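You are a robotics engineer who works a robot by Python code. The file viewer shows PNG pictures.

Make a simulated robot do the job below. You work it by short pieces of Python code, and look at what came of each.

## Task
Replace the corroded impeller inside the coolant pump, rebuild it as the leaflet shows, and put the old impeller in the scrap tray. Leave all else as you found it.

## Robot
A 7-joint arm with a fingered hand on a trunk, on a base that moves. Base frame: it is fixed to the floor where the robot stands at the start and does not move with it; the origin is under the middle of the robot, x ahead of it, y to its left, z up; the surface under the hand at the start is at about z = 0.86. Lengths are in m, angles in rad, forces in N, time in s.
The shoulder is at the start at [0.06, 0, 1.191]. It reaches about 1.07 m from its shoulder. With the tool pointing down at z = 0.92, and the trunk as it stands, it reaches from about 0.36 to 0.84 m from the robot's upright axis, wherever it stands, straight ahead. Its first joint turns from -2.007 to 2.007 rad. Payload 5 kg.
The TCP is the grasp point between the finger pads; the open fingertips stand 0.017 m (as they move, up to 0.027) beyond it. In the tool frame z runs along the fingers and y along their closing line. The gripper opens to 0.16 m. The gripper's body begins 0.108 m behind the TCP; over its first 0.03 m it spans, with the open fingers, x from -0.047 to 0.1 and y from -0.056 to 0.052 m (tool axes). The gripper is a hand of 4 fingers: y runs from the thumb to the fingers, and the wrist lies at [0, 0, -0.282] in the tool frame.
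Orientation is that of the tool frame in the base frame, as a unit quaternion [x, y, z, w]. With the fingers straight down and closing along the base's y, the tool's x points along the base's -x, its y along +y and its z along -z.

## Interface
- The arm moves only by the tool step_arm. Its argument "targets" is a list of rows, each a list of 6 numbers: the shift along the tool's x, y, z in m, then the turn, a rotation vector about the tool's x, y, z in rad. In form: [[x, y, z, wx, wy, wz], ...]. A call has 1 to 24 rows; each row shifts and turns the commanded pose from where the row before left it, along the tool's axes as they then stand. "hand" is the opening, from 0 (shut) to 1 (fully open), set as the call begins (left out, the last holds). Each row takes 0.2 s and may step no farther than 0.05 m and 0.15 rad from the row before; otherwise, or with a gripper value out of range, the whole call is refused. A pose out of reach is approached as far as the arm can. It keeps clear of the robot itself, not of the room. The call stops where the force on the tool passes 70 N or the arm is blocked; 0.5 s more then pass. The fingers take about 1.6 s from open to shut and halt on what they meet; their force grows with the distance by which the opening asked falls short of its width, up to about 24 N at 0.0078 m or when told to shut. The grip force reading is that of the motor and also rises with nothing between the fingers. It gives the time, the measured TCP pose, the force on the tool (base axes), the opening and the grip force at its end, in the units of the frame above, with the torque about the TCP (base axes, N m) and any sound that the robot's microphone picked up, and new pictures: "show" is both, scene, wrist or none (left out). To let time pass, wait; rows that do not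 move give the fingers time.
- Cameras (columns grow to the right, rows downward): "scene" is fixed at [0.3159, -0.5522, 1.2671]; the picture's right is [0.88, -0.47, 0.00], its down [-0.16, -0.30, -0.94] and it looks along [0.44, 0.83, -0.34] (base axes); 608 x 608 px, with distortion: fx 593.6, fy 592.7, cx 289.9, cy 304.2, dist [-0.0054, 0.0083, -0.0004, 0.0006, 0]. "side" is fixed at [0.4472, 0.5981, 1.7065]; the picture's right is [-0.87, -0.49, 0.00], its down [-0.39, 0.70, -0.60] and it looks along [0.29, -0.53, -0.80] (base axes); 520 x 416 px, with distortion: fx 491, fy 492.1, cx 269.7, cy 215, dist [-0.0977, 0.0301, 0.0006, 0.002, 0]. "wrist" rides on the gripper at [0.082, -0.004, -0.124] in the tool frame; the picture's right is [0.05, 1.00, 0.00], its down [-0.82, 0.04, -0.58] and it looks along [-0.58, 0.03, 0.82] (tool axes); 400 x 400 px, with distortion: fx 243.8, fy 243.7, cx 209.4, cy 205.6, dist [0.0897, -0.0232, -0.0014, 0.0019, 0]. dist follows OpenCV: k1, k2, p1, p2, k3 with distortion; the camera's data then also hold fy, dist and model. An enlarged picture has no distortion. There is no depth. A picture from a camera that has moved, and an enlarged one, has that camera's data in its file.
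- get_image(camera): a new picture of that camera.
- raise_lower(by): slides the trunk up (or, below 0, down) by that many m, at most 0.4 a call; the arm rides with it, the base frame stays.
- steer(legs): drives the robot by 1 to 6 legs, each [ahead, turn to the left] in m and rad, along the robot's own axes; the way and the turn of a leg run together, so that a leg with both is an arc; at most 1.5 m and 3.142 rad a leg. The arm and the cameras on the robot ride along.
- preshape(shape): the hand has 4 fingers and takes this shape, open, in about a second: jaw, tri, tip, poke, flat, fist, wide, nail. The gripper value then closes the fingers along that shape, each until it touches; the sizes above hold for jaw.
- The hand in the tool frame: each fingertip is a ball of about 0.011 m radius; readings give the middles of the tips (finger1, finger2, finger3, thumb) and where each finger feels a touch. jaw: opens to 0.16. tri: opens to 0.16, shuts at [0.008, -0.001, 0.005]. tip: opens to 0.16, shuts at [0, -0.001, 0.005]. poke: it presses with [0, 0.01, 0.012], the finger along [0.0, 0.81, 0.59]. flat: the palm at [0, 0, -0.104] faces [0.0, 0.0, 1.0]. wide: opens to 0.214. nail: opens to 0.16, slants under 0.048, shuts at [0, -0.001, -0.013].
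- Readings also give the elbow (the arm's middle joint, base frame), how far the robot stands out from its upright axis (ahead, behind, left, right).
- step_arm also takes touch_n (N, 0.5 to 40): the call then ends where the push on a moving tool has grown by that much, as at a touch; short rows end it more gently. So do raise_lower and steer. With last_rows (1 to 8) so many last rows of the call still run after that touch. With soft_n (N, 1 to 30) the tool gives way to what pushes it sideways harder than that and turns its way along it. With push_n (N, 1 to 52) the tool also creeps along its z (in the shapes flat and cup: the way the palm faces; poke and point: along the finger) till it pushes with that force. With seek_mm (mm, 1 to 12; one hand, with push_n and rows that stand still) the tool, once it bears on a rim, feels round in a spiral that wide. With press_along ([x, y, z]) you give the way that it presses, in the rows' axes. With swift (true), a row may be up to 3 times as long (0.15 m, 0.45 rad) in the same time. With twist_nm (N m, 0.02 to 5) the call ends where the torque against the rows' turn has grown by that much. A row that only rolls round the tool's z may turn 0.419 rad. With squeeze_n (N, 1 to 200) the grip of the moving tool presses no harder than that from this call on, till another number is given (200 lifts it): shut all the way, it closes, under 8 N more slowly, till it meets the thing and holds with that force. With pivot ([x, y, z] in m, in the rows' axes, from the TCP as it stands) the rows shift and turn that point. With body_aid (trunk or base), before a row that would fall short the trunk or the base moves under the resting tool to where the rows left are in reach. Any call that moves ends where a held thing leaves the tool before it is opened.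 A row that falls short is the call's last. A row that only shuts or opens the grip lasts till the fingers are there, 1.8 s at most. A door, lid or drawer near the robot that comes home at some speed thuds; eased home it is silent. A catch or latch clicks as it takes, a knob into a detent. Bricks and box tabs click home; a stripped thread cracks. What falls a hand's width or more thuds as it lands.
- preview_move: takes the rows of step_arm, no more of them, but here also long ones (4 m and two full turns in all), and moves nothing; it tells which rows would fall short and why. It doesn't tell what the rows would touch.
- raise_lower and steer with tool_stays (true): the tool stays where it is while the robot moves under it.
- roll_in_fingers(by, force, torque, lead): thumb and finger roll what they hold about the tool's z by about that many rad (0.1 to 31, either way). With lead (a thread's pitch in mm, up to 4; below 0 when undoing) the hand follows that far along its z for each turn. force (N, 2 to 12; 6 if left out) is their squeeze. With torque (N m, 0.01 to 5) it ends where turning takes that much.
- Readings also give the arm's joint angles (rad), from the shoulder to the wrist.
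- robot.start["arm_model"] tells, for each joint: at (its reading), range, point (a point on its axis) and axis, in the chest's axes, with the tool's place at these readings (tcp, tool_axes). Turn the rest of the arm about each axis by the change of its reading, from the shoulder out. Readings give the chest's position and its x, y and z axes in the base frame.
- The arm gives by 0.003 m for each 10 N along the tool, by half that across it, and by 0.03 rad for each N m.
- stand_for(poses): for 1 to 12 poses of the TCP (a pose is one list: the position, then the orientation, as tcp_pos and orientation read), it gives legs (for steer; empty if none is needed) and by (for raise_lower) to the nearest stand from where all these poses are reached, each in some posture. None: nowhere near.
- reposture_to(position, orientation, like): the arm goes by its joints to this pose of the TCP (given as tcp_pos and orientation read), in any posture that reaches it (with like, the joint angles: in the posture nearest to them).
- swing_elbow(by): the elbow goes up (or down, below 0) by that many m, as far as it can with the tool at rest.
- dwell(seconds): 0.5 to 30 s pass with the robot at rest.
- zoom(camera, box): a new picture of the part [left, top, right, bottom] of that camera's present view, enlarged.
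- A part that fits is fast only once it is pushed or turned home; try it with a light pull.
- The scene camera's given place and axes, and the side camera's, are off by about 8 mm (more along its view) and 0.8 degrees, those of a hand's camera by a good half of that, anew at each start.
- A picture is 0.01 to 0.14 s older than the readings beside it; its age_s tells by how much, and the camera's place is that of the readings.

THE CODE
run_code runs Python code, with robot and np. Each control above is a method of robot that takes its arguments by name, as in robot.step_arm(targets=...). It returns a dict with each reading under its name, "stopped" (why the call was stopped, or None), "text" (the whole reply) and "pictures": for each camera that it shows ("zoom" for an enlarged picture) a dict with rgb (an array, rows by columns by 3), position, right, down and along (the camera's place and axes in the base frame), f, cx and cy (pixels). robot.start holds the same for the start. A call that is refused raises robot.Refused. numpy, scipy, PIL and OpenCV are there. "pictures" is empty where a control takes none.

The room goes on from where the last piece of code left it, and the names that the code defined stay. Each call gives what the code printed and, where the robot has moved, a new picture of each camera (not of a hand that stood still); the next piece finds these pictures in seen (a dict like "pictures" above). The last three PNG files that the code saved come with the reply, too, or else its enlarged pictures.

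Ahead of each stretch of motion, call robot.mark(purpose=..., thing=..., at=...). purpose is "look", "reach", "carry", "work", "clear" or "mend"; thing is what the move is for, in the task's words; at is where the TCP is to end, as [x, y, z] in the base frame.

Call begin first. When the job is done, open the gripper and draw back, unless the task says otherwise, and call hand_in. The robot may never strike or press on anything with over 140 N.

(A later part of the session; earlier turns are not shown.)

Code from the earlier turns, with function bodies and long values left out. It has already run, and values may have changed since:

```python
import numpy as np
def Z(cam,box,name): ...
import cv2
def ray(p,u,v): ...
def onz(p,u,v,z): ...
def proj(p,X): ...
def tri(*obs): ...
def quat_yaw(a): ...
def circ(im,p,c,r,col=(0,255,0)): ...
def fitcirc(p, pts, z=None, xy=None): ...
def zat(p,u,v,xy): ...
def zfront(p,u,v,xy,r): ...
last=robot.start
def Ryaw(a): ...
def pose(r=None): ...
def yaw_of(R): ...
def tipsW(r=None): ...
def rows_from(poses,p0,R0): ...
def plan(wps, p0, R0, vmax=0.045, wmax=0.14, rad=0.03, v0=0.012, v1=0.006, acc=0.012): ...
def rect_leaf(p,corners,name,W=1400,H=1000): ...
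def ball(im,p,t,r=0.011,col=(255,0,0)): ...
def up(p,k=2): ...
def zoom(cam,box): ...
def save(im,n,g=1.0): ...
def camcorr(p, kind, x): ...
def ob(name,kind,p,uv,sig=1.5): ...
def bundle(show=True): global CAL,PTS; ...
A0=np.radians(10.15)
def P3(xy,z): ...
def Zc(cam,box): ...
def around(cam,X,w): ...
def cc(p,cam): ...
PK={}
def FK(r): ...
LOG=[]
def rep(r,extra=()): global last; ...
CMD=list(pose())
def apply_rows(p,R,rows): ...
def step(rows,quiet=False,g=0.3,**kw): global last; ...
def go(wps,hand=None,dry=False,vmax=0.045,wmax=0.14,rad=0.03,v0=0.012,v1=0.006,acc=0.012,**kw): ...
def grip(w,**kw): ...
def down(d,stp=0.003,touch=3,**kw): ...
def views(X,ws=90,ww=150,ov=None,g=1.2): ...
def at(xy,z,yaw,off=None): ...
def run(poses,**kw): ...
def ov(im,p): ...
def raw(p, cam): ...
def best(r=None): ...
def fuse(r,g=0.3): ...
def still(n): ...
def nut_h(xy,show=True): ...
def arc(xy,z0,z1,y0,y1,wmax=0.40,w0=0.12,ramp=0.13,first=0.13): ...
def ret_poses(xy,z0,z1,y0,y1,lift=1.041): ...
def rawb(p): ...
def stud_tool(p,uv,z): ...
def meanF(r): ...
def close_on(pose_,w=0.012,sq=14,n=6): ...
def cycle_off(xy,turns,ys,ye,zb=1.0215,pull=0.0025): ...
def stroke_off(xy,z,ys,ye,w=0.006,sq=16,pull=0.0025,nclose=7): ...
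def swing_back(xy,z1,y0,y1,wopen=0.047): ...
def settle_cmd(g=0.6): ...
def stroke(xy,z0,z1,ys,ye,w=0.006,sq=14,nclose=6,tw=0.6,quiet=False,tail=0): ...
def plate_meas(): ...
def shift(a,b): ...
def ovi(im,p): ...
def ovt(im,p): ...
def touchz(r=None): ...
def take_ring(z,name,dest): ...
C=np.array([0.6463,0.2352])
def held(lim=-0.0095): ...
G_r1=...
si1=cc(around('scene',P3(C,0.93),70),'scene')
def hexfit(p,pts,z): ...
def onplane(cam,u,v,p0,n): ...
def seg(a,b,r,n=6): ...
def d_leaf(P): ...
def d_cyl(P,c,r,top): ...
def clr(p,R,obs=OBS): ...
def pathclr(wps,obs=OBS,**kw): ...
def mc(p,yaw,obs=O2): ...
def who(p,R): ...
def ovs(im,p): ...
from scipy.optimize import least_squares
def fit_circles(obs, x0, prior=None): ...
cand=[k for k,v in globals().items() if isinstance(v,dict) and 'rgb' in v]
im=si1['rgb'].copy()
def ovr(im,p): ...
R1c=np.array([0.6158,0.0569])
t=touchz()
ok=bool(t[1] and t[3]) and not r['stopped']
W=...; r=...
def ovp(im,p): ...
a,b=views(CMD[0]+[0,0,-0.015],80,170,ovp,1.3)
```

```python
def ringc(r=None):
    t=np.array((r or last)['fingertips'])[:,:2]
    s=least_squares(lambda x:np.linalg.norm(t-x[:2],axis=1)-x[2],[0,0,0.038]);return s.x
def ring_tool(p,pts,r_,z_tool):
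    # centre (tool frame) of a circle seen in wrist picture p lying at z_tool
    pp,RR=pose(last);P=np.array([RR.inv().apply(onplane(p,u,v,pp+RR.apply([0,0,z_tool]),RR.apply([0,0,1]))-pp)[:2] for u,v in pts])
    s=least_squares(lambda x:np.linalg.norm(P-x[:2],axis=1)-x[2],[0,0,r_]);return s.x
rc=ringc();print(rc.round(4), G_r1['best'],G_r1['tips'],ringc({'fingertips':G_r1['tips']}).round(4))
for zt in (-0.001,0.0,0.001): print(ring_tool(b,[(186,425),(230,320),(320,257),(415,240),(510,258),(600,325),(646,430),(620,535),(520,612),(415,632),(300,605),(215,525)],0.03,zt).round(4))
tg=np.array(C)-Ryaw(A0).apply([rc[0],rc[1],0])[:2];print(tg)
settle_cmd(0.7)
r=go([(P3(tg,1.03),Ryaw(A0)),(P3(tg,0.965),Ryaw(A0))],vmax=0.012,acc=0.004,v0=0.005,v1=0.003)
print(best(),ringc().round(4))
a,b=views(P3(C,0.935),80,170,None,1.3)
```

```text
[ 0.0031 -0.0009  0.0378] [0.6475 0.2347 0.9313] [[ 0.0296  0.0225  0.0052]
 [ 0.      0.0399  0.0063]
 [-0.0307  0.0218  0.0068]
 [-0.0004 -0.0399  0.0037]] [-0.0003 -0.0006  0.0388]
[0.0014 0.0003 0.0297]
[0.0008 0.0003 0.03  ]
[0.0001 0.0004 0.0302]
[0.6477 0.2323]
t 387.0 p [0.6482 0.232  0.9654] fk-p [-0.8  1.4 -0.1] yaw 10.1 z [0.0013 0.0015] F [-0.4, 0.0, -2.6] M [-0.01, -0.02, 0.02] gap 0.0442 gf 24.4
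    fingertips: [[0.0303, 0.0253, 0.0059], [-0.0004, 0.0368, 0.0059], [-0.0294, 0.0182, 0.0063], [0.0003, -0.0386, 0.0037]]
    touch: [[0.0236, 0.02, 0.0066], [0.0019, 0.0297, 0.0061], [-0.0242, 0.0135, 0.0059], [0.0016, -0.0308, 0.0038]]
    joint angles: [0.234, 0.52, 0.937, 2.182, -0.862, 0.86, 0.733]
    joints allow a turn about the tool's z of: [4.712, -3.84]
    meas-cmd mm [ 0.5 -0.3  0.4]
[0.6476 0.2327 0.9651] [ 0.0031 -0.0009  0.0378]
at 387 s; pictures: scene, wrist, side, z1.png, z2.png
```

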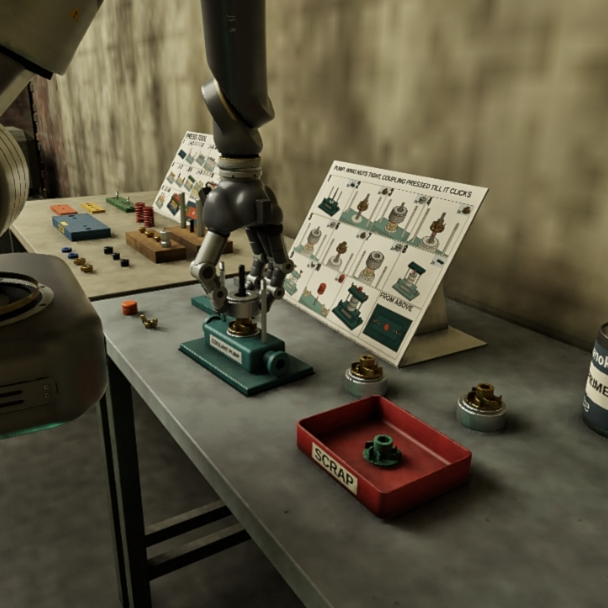

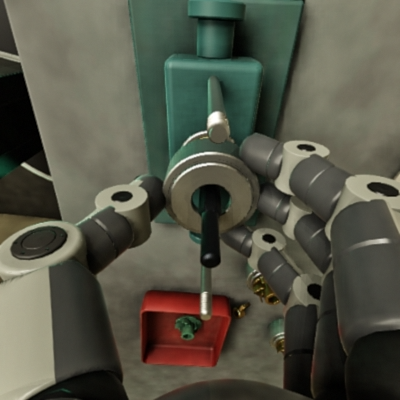

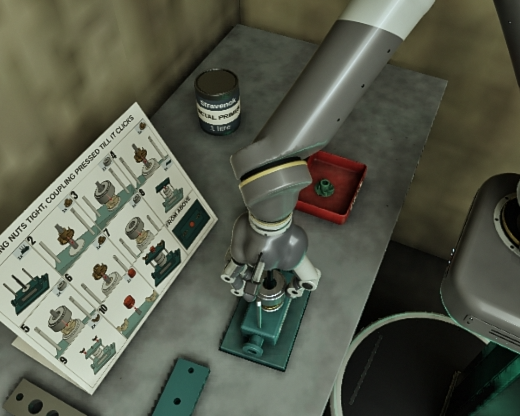

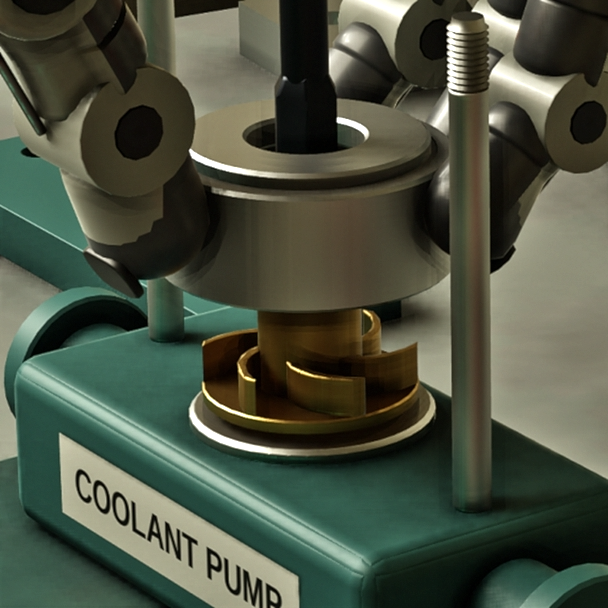

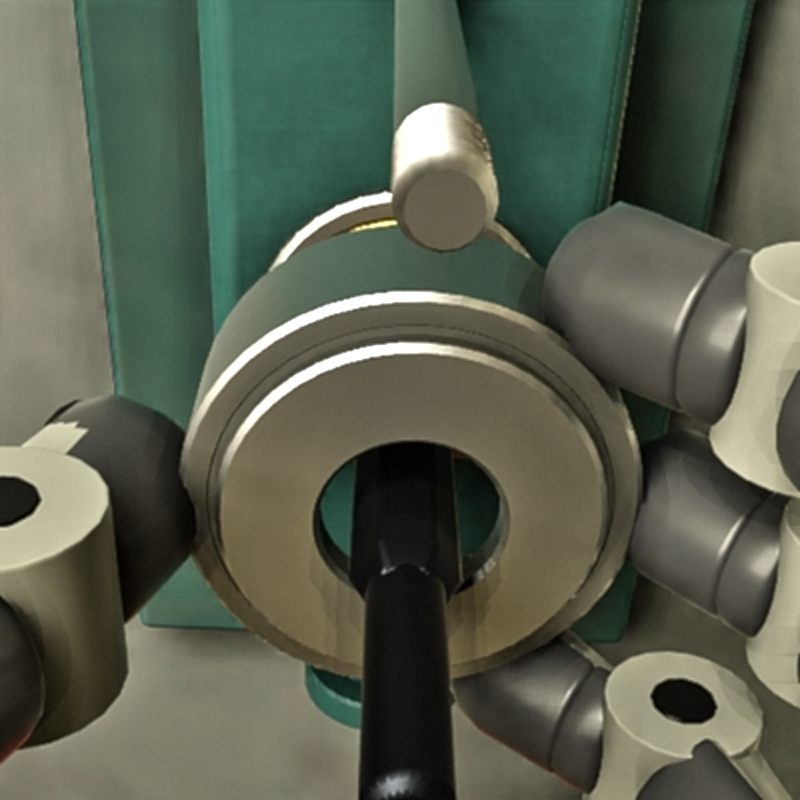

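```python
def side_scene(X,w1=45,w2=50,g=1.4):
    d=cc(up(around('side',X,w1)),'side');s=cc(around('scene',X,w2),'scene');save(d['rgb'],'z1',g);save(s['rgb'],'z2',g);return d,s
d,s=side_scene(P3(C,0.975),60,50)
```

```text
at 387 s; pictures: z1.png, z2.png
```

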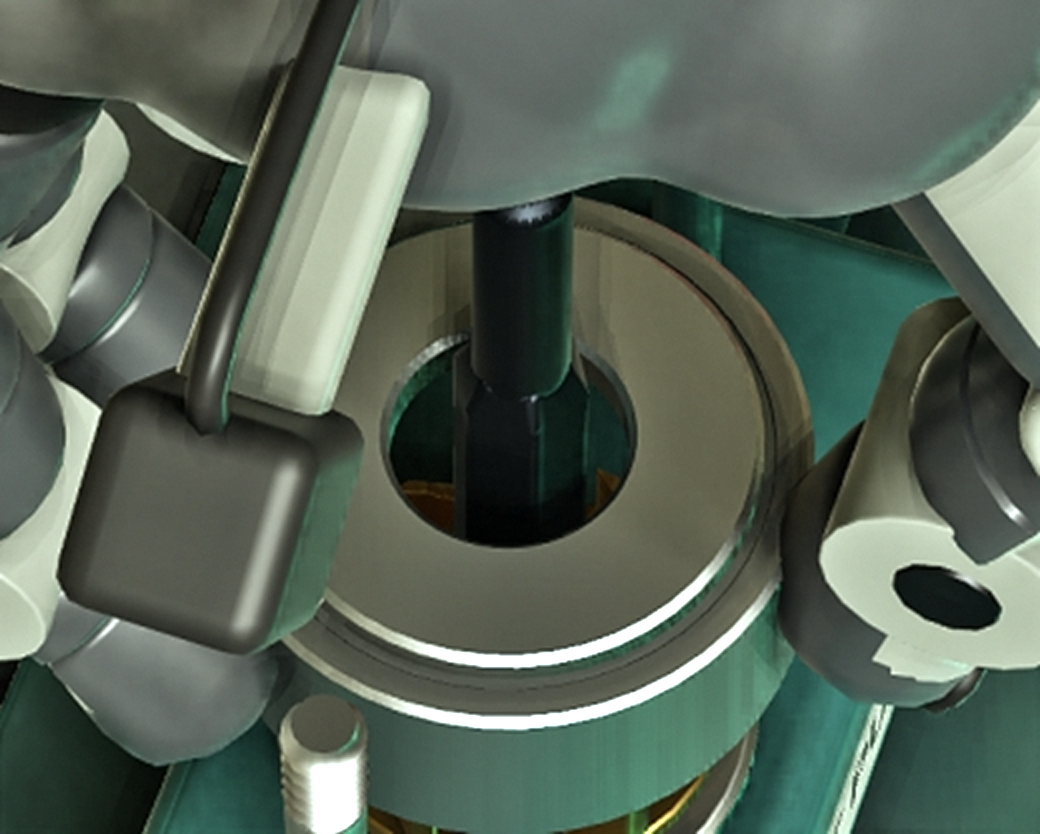

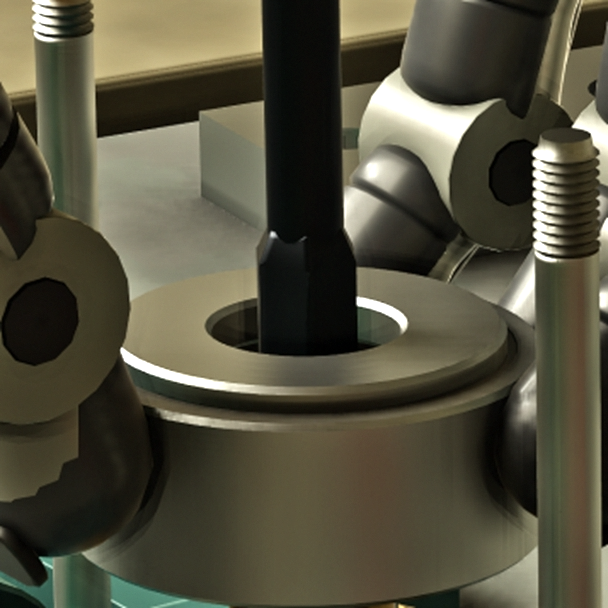

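```python
xy=CMD[0][:2]+[-0.0006,-0.0013]
zs=[0.960,0.955,0.950,0.945,0.941,0.938,0.936,0.934,0.9325,0.931,0.9295,0.928]
r=run([(P3(xy,z),Ryaw(A0)) for z in zs],touch_n=4.5,g=0.2)
print(r['stopped'],best())
a,b=views(P3(C,0.925),70,170,None,1.4)
```

```text
t 390.0 p [0.6463 0.2315 0.9317] fk-p [-0.  -0.3  1.1] yaw 10.3 z [0.0067 0.0049] F [0.6, 1.7, -1.4] M [0.02, -0.02, 0.01] gap 0.0442 gf 23.9
    fingertips: [[0.0303, 0.0253, 0.0059], [-0.0004, 0.0368, 0.0059], [-0.0294, 0.0182, 0.0063], [0.0003, -0.0386, 0.0037]]
    touch: [[0.0238, 0.0201, 0.0057], [0.0018, 0.0303, 0.0059], [-0.0237, 0.0135, 0.006], [0.0017, -0.0301, 0.0045]]
    joint angles: [0.188, 0.581, 0.876, 2.203, -0.944, 0.784, 0.833]
    joints allow a turn about the tool's z of: [4.538, -4.014]
    stopped in row 12: the force on the tool changed by as much as was asked; the commanded pose now lies on the row's line, as far along as the tool got
    meas-cmd mm [-0.8  0.4 -0. ]
stopped in row 12: the force on the tool changed by as much as was asked; the commanded pose now lies on the row's line, as far along as the tool got [0.646  0.2314 0.9321]
at 390 s; pictures: scene, wrist, side, z1.png, z2.png
```

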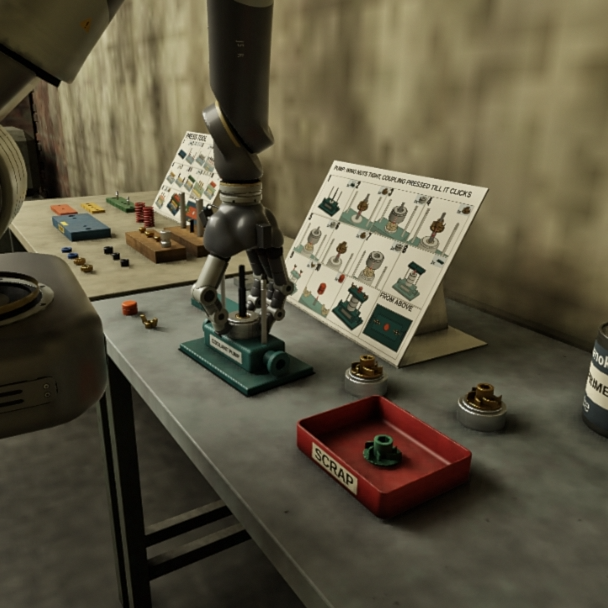

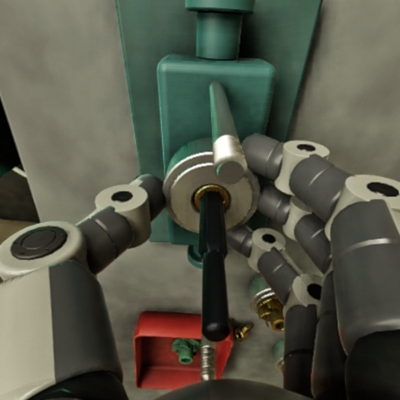

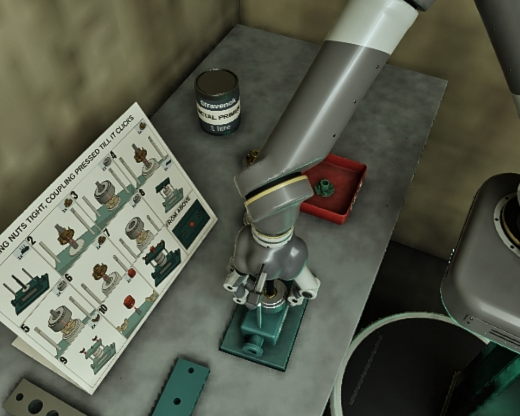

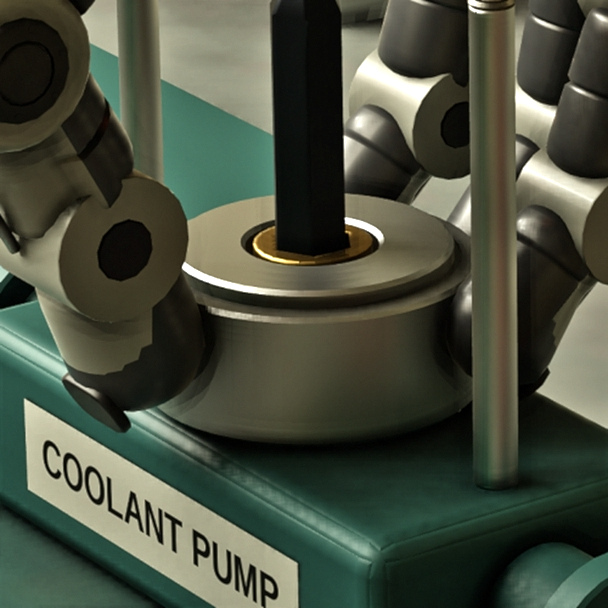

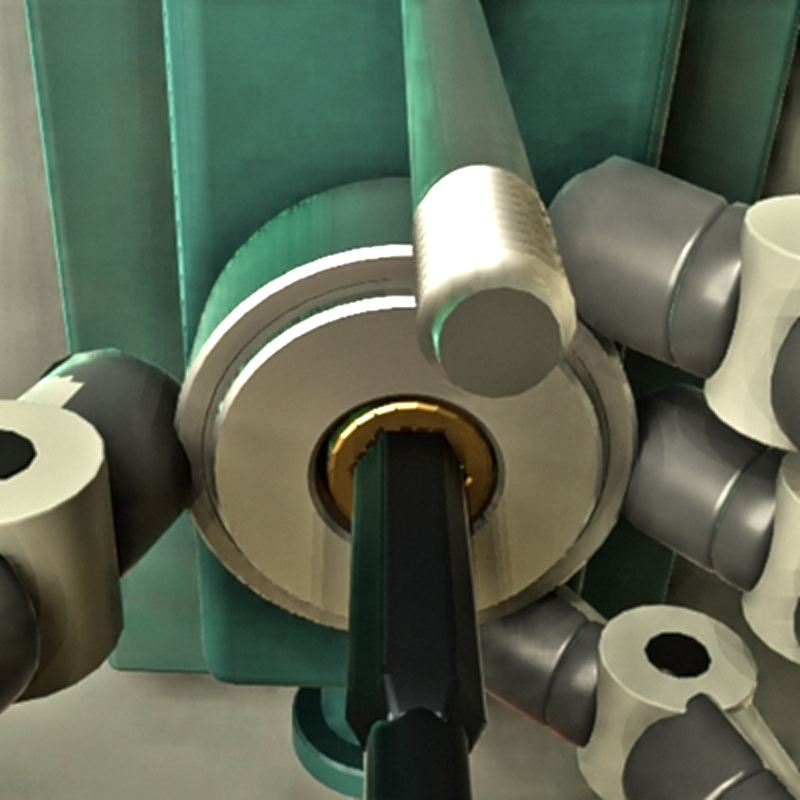

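```python
robot.mark(purpose='clear',thing='ring',at=[C[0],C[1],1.045])
r=step(still(4),hand=0.075/0.16,g=0.3,quiet=True)
a=cc(around('scene',P3(C,0.925),70),'scene');save(a['rgb'],'z3',1.4)
r=go([(P3(CMD[0][:2],1.03),Ryaw(A0)),(np.array([0.685,0.18,1.052]),Ryaw(0.14))],rad=0.02,quiet=True)
r=robot.preshape(shape='nail');rep(r)
I2=np.array([0.8493,-0.0664])
robot.mark(purpose='reach',thing='impeller',at=[*I2,0.8837])
r=go([(np.array([0.80,0.0,1.0]),Ryaw(0.03)),(P3(I2,0.96),Ryaw(0)),(P3(I2,0.915),Ryaw(0))],hand=0.048/0.16,vmax=0.04,rad=0.04,v1=0.004,acc=0.009)
def ovs(im,p):
    circ(im,p,[*I2,0.8935],0.022);circ(im,p,[*I2,0.9125],0.0104,(255,0,0))
a,b=views(P3(I2,0.9),70,150,ovs,1.4)
print(best())
```

```text
t 394.2 p [0.6836 0.1822 1.0512] fk-p [ 0.8 -0.3 -0.3] yaw 8.1 z [-0.0009 -0.0072] F [0.0, 0.4, 0.3] M [-0.03, -0.03, 0.01] gap 0.1596 gf 0.0
    fingertips: [[0.0299, 0.1194, -0.0091], [0.0001, 0.0908, 0.0071], [-0.0292, 0.1176, -0.0088], [0.0002, -0.0906, 0.005]]
    joint angles: [0.522, 0.374, 1.098, 2.1, -0.716, 1.07, 0.389]
t 397.1 p [ 0.85   -0.0664  0.9146] fk-p [ 0.9  1.7 -0. ] yaw -0.3 z [-0.0028 -0.0028] F [0.8, -0.2, -1.1] M [-0.01, -0.01, 0.01] gap 0.0485 gf 0.1
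    fingertips: [[0.029, 0.1163, -0.0074], [-0.0001, 0.0337, -0.0116], [-0.0302, 0.1245, -0.0149], [-0.0004, -0.0375, -0.0124]]
    joint angles: [0.649, 0.827, 0.723, 1.738, -0.969, 0.998, 0.133]
    joints allow a turn about the tool's z of: [4.887, -3.142]
    meas-cmd mm [ 0.7  0.  -0.4]
[ 0.8502 -0.0656  0.9144]
at 397 s; pictures: scene, wrist, side, z3.png, z1.png, z2.png
```

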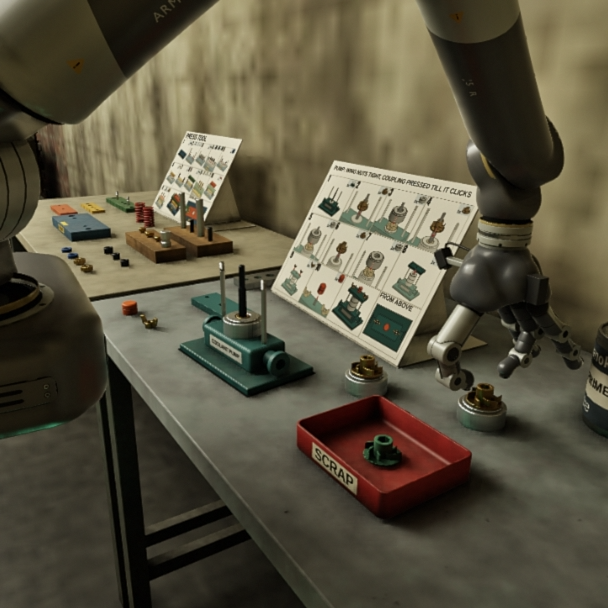

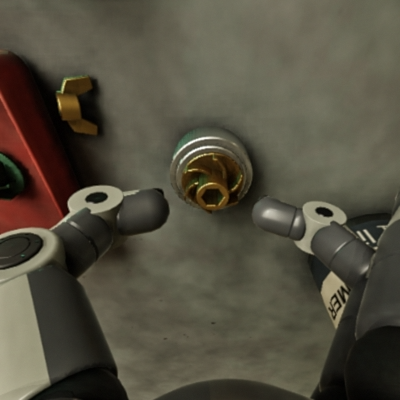

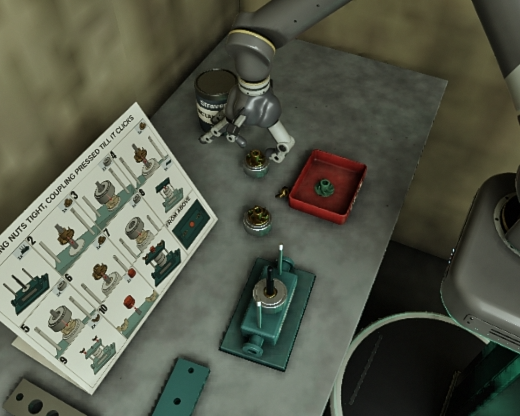

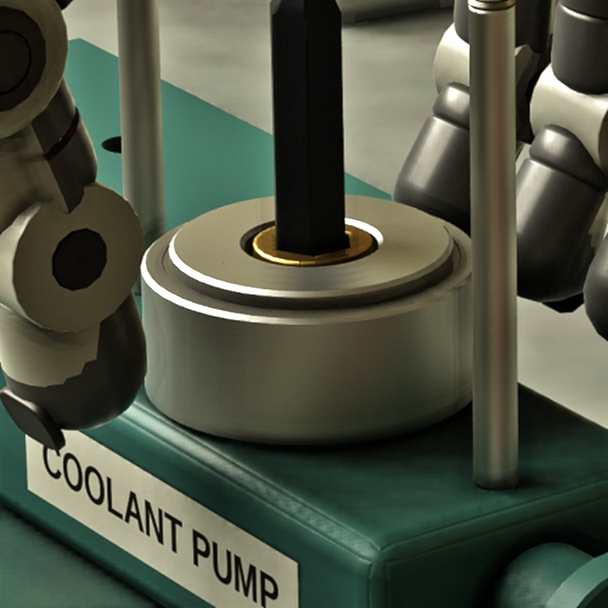

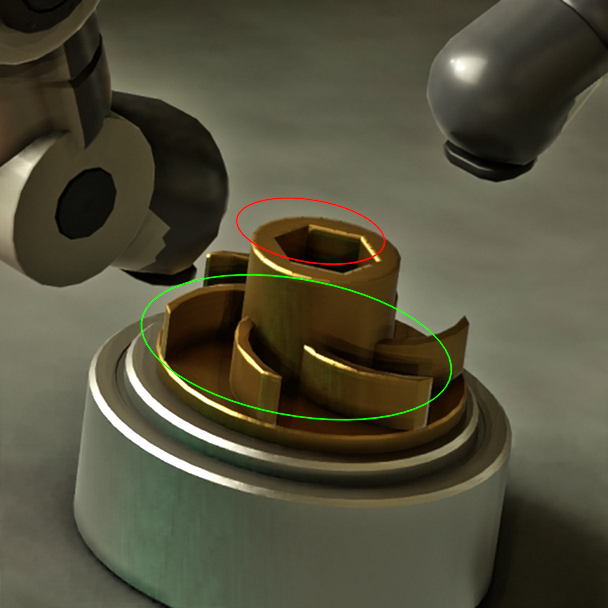

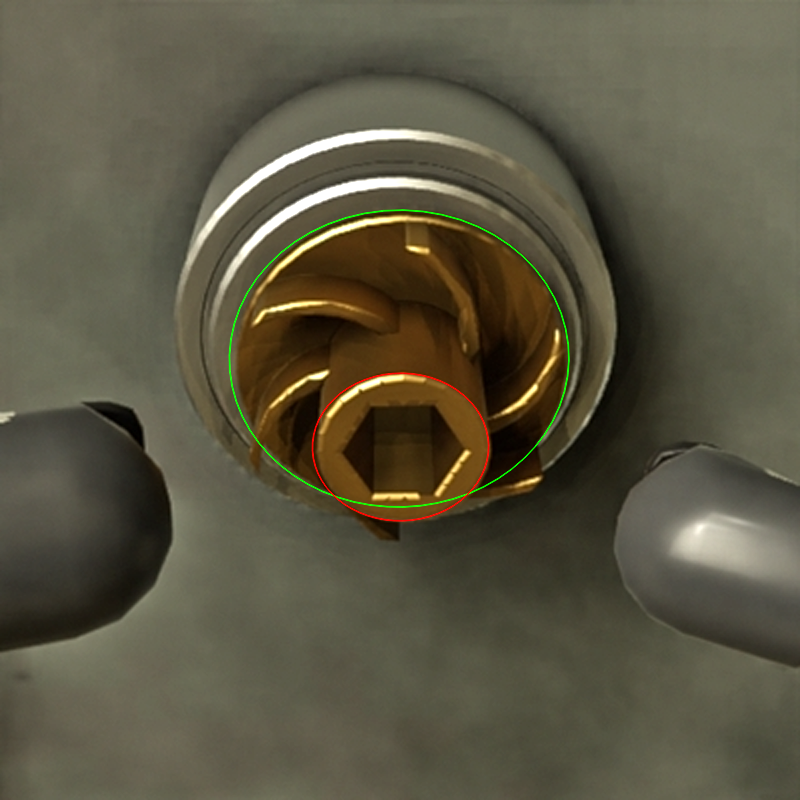

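```python
X,e=tri((b,404,448),(a,326,247));print('hub top',X.round(4),e)
print(hexfit(b,[(342,452),(371,406),(434,405),(467,448),(436,497),(373,497)],X[2]))
for r_ in LOG:
    if r_.get('shape')=='nail' and (252<r_['clock']<266 or 290<r_['clock']<306 or 236<r_['clock']<240):
        print(r_['clock'],np.round(r_['tcp_pos'],4),r_['ft_force'],r_['finger_gap'],[l for l in r_['text'].split('\n') if l.startswith(('touch','stopped'))])
print(PK['i2_pose'],PK['i3_pose'])
im=a['rgb'].copy()
for z,rr,col in ((X[2],0.0104,(255,0,0)),(X[2]-0.0213,0.022,(0,255,0)),(X[2]-0.011,0.022,(0,255,255))): circ(im,a,[X[0],X[1],z],rr,col)
save(im,'z1',1.5)
```

```text
hub top [ 0.8503 -0.0682  0.9102] [0.0006, 0.0006]
(array([ 0.8499, -0.0682]), np.float64(4.103058479783554), np.float64(0.007580726665726936))
237.2 [0.648  0.2362 0.9631] [0.1, 0.5, -0.1] 0.0367 ['touch: [-, [-0.0012, 0.0214, -0.0105], -, [0.0013, -0.0217, -0.0097]]']
238.8 [0.6471 0.2348 0.9759] [-0.6, 1.8, -1.4] 0.0335 ['touch: [-, [-0.0009, 0.0206, -0.0026], -, [-0.0008, -0.0219, -0.0026]]']
239.7 [0.6464 0.2353 0.97  ] [-0.2, 2.6, -1.0] 0.0335 ['touch: [-, [-0.0004, 0.0206, -0.0015], -, [-0.0005, -0.0209, -0.0025]]']
252.6 [0.6479 0.2351 0.9621] [-0.3, 0.8, 0.6] 0.0492 []
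254.3 [0.6467 0.2366 0.9614] [-1.3, 0.3, 0.2] 0.0366 ['touch: [-, [-0.0003, 0.02, -0.0127], -, [0.0012, -0.0218, -0.0131]]']
255.6 [0.6474 0.236  0.9716] [-0.7, -0.1, -0.8] 0.0363 ['touch: [-, [-0.0015, 0.0207, -0.0123], -, [0.0003, -0.0215, -0.0117]]']
257.7 [0.6474 0.2348 1.0072] [0.1, -1.0, 0.0] 0.0364 ['touch: [-, [-0.0008, 0.0211, -0.0117], -, [0.0008, -0.0216, -0.0116]]']
261.2 [0.765  0.0714 0.8963] [0.2, 0.1, -1.1] 0.0364 ['touch: [-, [-0.0011, 0.0208, -0.0126], -, [0.001, -0.0221, -0.0113]]']
263.2 [0.765  0.0714 0.8877] [-0.6, -0.7, 1.8] 0.0363 ['touch: [-, [-0.0015, 0.021, -0.0119], -, [0.0006, -0.0223, -0.0131]]', "stopped in row 7: the force on the tool changed by as much as was asked; the commanded pose now lies on the row's line, as far along as the tool got"]
264.9 [0.765  0.0715 0.8874] [1.0, 0.6, -0.7] 0.0493 []
291.3 [0.6472 0.2345 0.9373] [-0.1, 0.4, 0.7] 0.0485 []
293.2 [0.6463 0.2346 0.9358] [-2.2, -0.7, -0.4] 0.0391 ['touch: [-, [0.0009, 0.0222, -0.0123], -, [-0.0008, -0.0214, -0.0122]]']
294.5 [0.6459 0.2342 0.9471] [-2.4, 1.8, -0.9] 0.0385 ['touch: [-, [0.0011, 0.0222, -0.0116], -, [-0.0005, -0.0225, -0.013]]']
297.5 [0.6482 0.2348 1.0049] [0.0, 1.1, -0.5] 0.0385 ['touch: [-, [0.0004, 0.0213, -0.0123], -, [-0.0029, -0.0223, -0.0128]]']
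301.7 [ 0.8496 -0.066   0.9001] [-0.3, -0.3, -1.8] 0.0381 ['touch: [-, [0.0015, 0.0216, -0.0116], -, [-0.0022, -0.0221, -0.0129]]']
303.9 [ 0.8502 -0.0679  0.8839] [-0.2, -0.4, 0.4] 0.0388 ['touch: [-, [0.0014, 0.0219, -0.0123], -, [-0.0022, -0.0219, -0.0126]]', "stopped in row 7: the force on the tool changed by as much as was asked; the commanded pose now lies on the row's line, as far along as the tool got"]
305.6 [ 0.8502 -0.0678  0.8838] [-0.1, 0.2, -0.1] 0.049 []
(array([ 0.8493, -0.0664,  0.8837]), np.float64(-0.007074269944884766)) (array([0.7648, 0.0721, 0.8867]), np.float64(-0.48241629366265515))
at 397 s; pictures: z1.png
```

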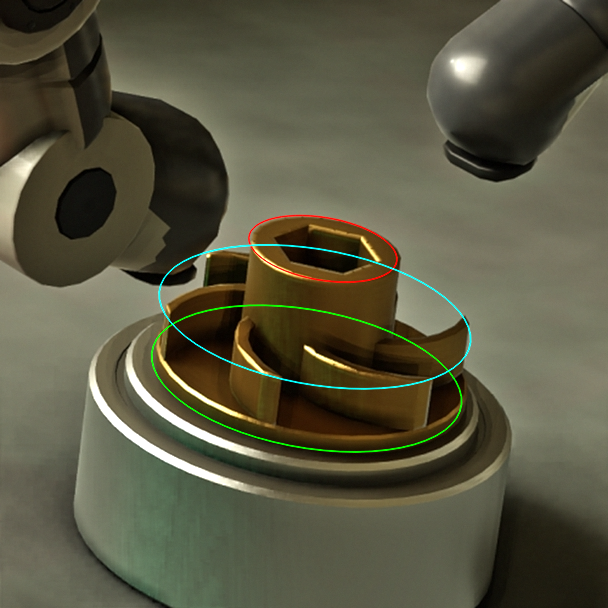

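```python
I2=np.array([0.8500,-0.0680])
settle_cmd(0.7)
r=run([at(I2,z,0.0) for z in (0.909,0.902,0.896,0.891,0.888,0.886,0.885)],g=0.3)
e=at(I2,0.885,0.0)[0]-best();print(e*1000)
r=step(rows_from([(CMD[0]+0.6*e,Ryaw(0))],*CMD)+still(6),hand=0.028/0.16,squeeze_n=14,g=0.1)
print(held())
robot.mark(purpose='carry',thing='impeller',at=[C[0],C[1],0.9355])
if held():
    r=run([(CMD[0]+[0,0,dz],Ryaw(0)) for dz in (0.003,0.009,0.016)],g=0.1);print(held())
a,b=views(P3(I2,0.905),70,150,None,1.4)
```

```text
t 398.8 p [ 0.8499 -0.0696  0.8846] fk-p [1.9 0.5 0.7] yaw -0.3 z [-0.0028 -0.0028] F [-0.4, 0.0, -0.2] M [0.01, 0.01, -0.02] gap 0.0485 gf 0.1
    fingertips: [[0.0297, 0.123, -0.0138], [-0.0001, 0.034, -0.0116], [-0.0307, 0.1251, -0.0146], [-0.0003, -0.0365, -0.0139]]
    joint angles: [0.63, 0.874, 0.686, 1.731, -0.986, 0.948, 0.162]
    joints allow a turn about the tool's z of: [4.712, -3.142]
    meas-cmd mm [-0.6 -1.6 -0.4]
[-0.091   1.3436  0.2275]
t 400.4 p [ 0.8497 -0.0674  0.8851] fk-p [ 0.6 -0.7 -0.6] yaw 0.3 z [ 0.     -0.0028] F [0.4, 0.6, -0.7] M [-0.02, 0.02, -0.02] gap 0.0402 gf 13.9
    mean force: [0.1, 0.03, 0.27]
    fingertips: [[0.0293, 0.1024, 0.0018], [0.0003, 0.0319, -0.0111], [-0.0307, 0.1011, 0.0009], [-0.0001, -0.0318, -0.013]]
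    touch: [-, [0.0021, 0.0259, -0.0022], -, [0.0033, -0.0224, -0.0029]]
    joint angles: [0.63, 0.874, 0.686, 1.735, -0.986, 0.946, 0.157]
    joints allow a turn about the tool's z of: [4.712, -3.142]
    meas-cmd mm [-0.8  0.2  0. ]
False
at 400 s; pictures: scene, wrist, side, z1.png, z2.png
```

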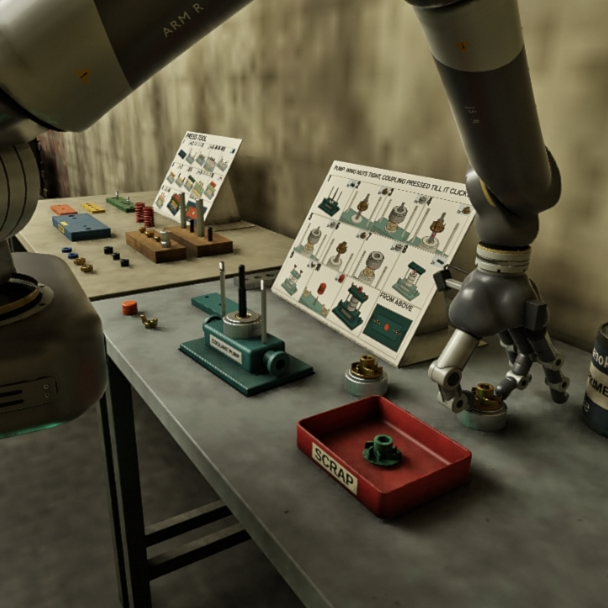

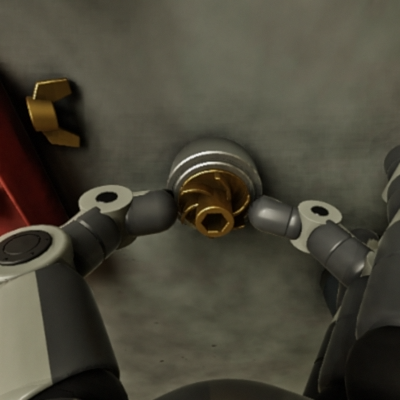

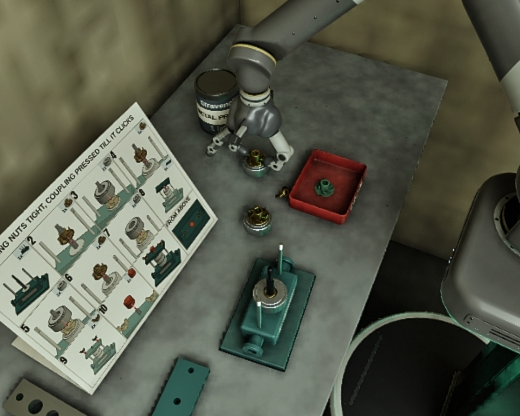

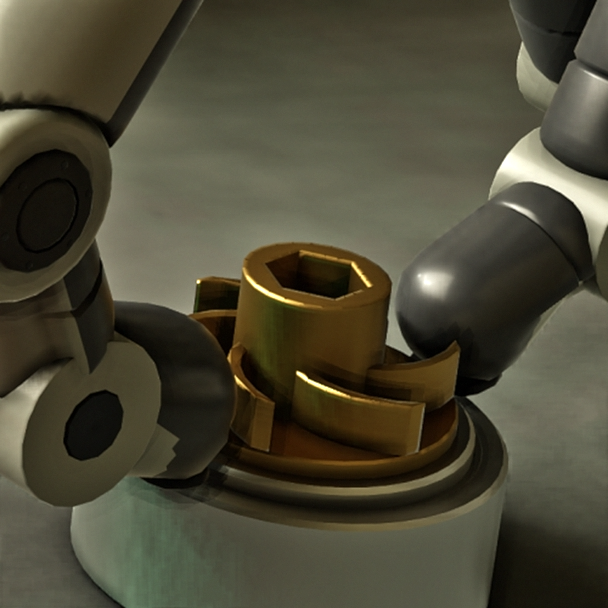

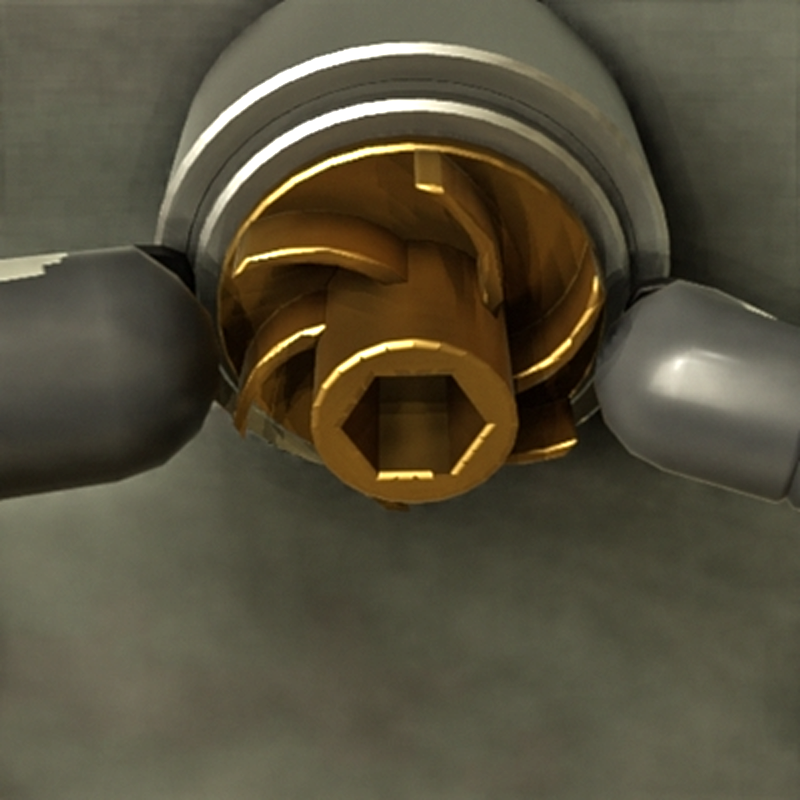

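```python
s=cc(around('scene',P3(I2,0.893),60),'scene');im=s['rgb'].copy()
T=best()+pose(last)[1].apply(np.array(last['fingertips']))
print(T[[1,3]].round(4))
for t in T[[1,3]]: ball(im,s,t+[0,0,0.001])
circ(im,s,[0.8503,-0.0682,0.8992],0.022,(0,255,255));circ(im,s,[0.8503,-0.0682,0.8889],0.022,(0,255,0));circ(im,s,[0.8500,-0.0665,0.8889],0.0235,(255,0,255));circ(im,s,[0.8500,-0.0665,0.8854],0.029,(255,255,0))
save(cv2.resize(im,None,fx=1.6,fy=1.6,interpolation=cv2.INTER_CUBIC),'z1',1.7)
save(cv2.resize(s['rgb'],None,fx=1.6,fy=1.6,interpolation=cv2.INTER_CUBIC),'z2',2.2)
d=cc(up(around('side',P3(I2,0.893),60)),'side');save(d['rgb'],'z3',1.6)
```

```text
[[ 0.8816 -0.0672  0.8957]
 [ 0.8179 -0.068   0.8976]]
at 400 s; pictures: z1.png, z2.png, z3.png
```

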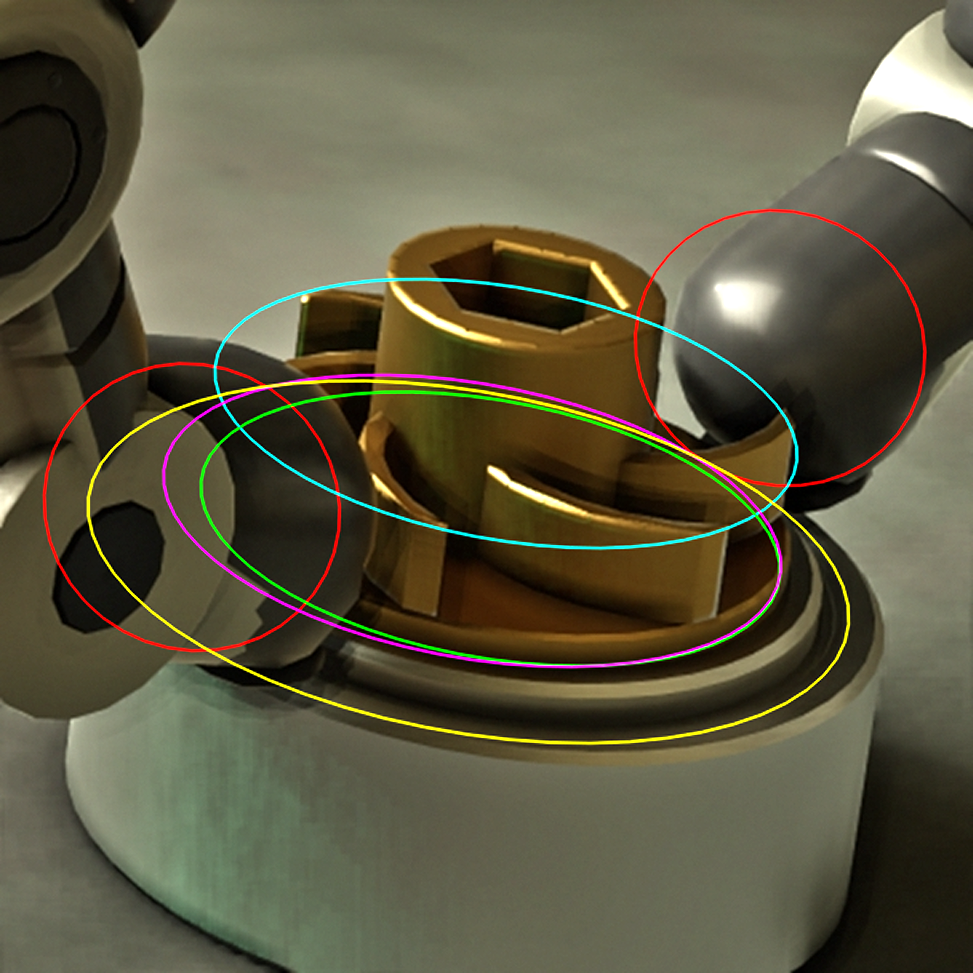

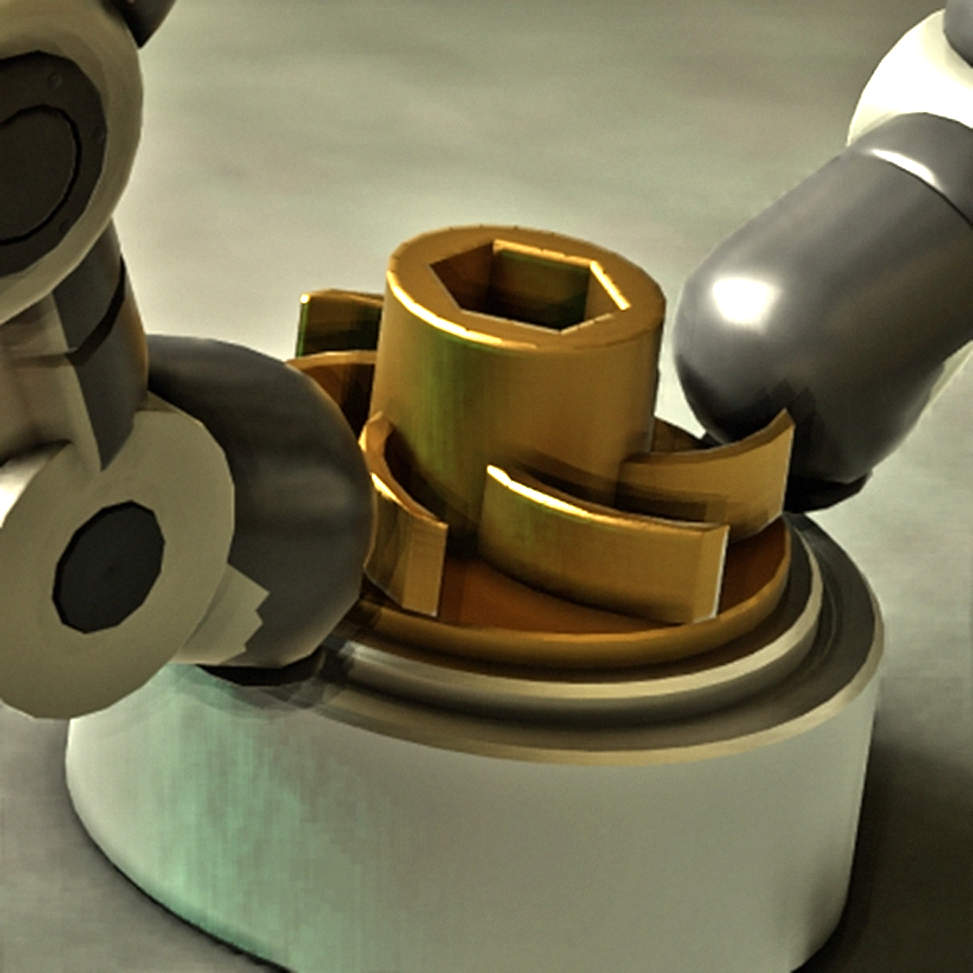

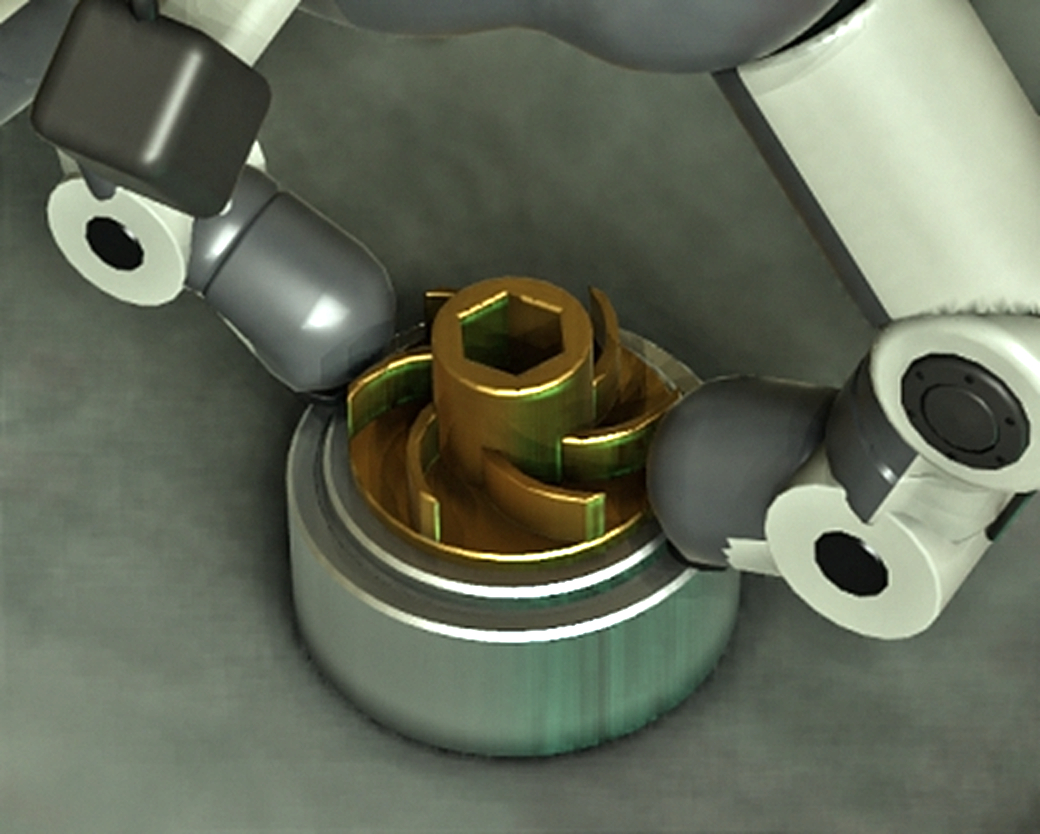

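```python
r=step(still(2),hand=0.028/0.16,squeeze_n=4,g=0.1)
print(held())
if held():
    r=run([(CMD[0]+[0,0,dz],Ryaw(0)) for dz in (0.002,0.005)],g=0.1);print(held())
a,b=views(P3(I2,0.9),70,150,None,1.4)
```

```text
t 401.3 p [ 0.8497 -0.0674  0.8851] fk-p [ 1.2 -0.8 -0.1] yaw 0.3 z [ 0.     -0.0028] F [0.3, 0.4, 0.0] M [-0.01, -0.02, 0.03] gap 0.0404 gf 4.8
    mean force: [0.48, 0.21, 0.04]
    fingertips: [[0.0299, 0.0952, 0.0045], [0.0003, 0.0319, -0.0111], [-0.0302, 0.0992, 0.0029], [-0.0001, -0.0318, -0.013]]
    touch: [-, [0.0022, 0.0258, -0.0033], -, [0.0017, -0.0228, -0.0039]]
    joint angles: [0.63, 0.873, 0.686, 1.735, -0.986, 0.944, 0.157]
    joints allow a turn about the tool's z of: [4.712, -3.142]
    meas-cmd mm [-0.7  0.2  0.1]
False
at 401 s; pictures: scene, wrist, side, z1.png, z2.png
```

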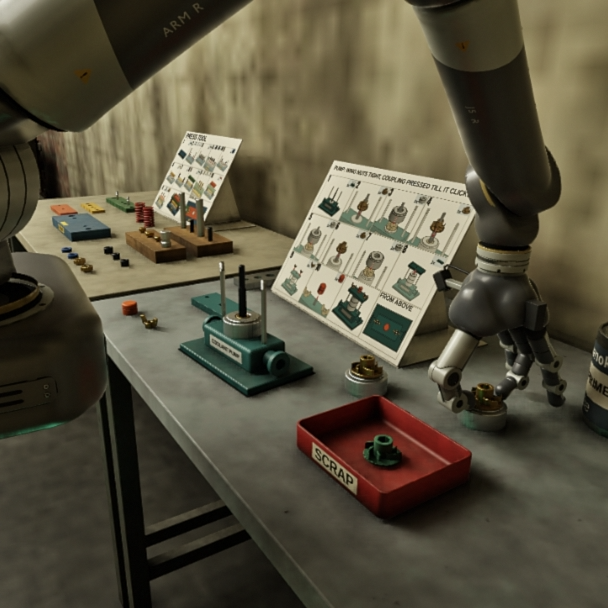

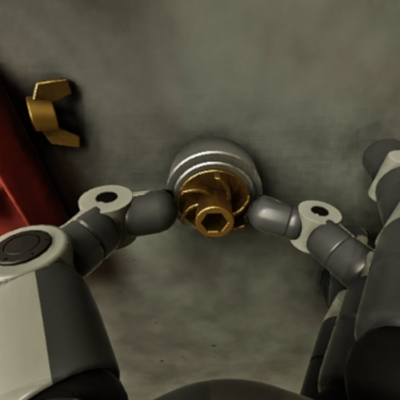

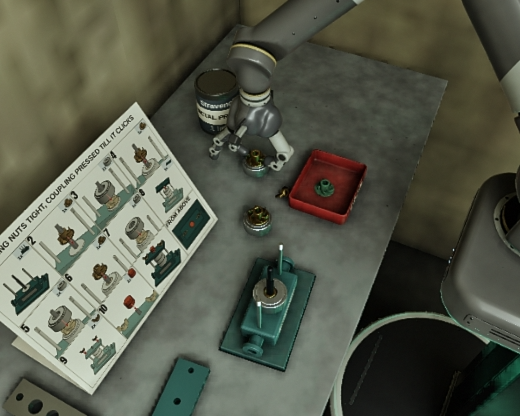

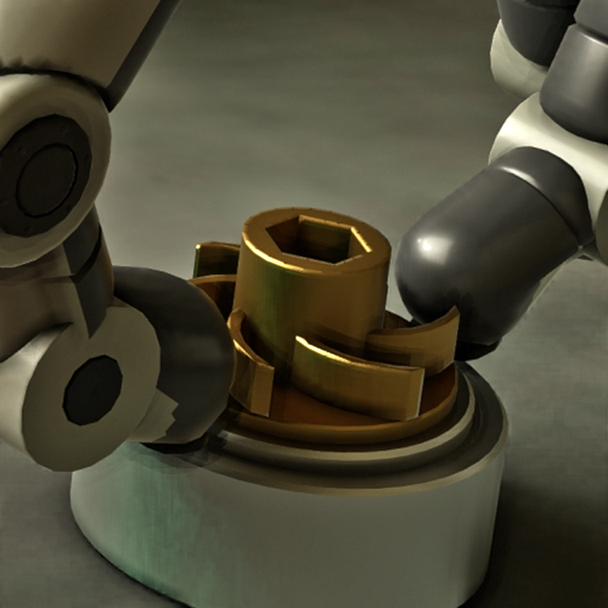

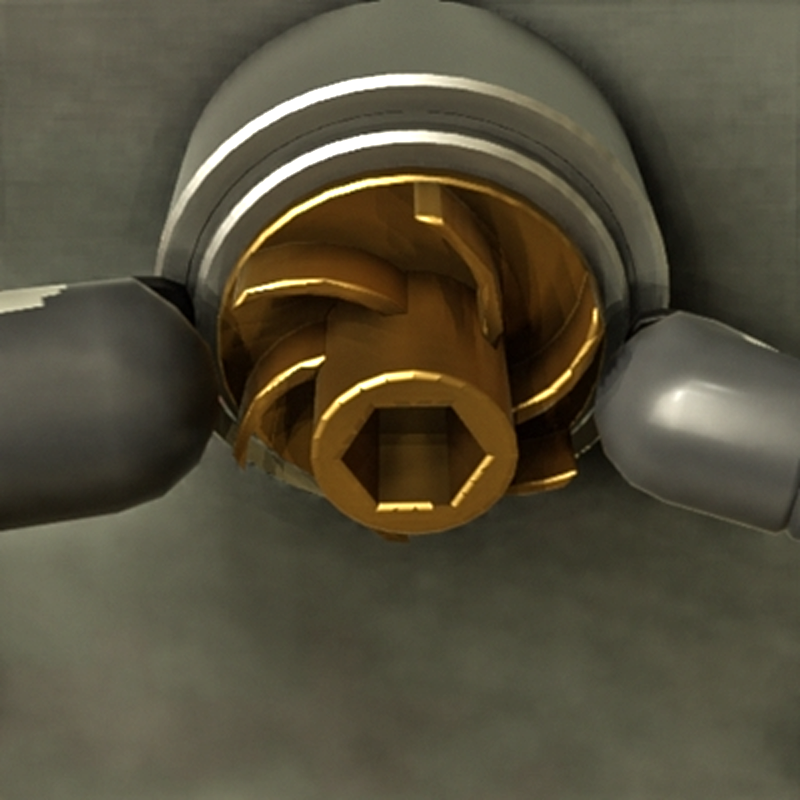

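```python
robot.mark(purpose='mend',thing='impeller',at=[*I2,0.887])
p0=CMD[0].copy()
r=step(still(1)+rows_from([(p0+[0,0,0.0022],Ryaw(0))],*CMD)+still(1),hand=0.046/0.16,g=0,quiet=True)
print(best(),r['finger_gap'])
r=step(still(5),hand=0.028/0.16,squeeze_n=14,g=0.1)
print(held(),best())
robot.mark(purpose='carry',thing='impeller',at=[C[0],C[1],0.9355])
if held():
    r=run([(CMD[0]+[0,0,dz],Ryaw(0)) for dz in (0.003,0.009,0.016)],g=0.1);print(held())
a,b=views(P3(I2,0.905),70,150,None,1.4)
```

```text
[ 0.8498 -0.0681  0.8869] 0.047
t 404.6 p [ 0.8498 -0.069   0.8878] fk-p [ 1.1  1.2 -1. ] yaw 0.3 z [ 0.     -0.0028] F [-0.3, 0.7, 0.1] M [0.01, 0.02, 0.0] gap 0.0366 gf 13.9
    mean force: [-0.03, -0.02, 0.27]
    fingertips: [[0.0304, 0.098, 0.0033], [0.0003, 0.0297, -0.012], [-0.0301, 0.0965, 0.0026], [0.0005, -0.0312, -0.0143]]
    touch: [-, [0.0013, 0.0213, -0.0117], -, [-0.0008, -0.022, -0.0111]]
    joint angles: [0.63, 0.871, 0.688, 1.733, -0.984, 0.951, 0.154]
    joints allow a turn about the tool's z of: [4.712, -3.142]
    meas-cmd mm [-0.6 -1.4  0.6]
True [ 0.8501 -0.0684  0.8871]
t 405.6 p [ 0.8503 -0.0698  0.9035] fk-p [-0.1  0.2 -0.8] yaw 0.2 z [ 0.     -0.0028] F [-0.1, -0.2, -1.6] M [0.01, 0.0, 0.01] gap 0.0347 gf 13.7
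    fingertips: [[0.0302, 0.0951, 0.0038], [0.0005, 0.0282, -0.0117], [-0.0296, 0.0961, 0.0043], [0.0005, -0.0312, -0.0143]]
    touch: [-, [0.0021, 0.0207, -0.007], -, [-0.0018, -0.0231, -0.0033]]
    joint angles: [0.656, 0.85, 0.721, 1.738, -0.991, 0.984, 0.14]
    joints allow a turn about the tool's z of: [4.712, -3.142]
    meas-cmd mm [-0.  -2.1  0.3]
False
at 406 s; pictures: scene, wrist, side, z1.png, z2.png
```

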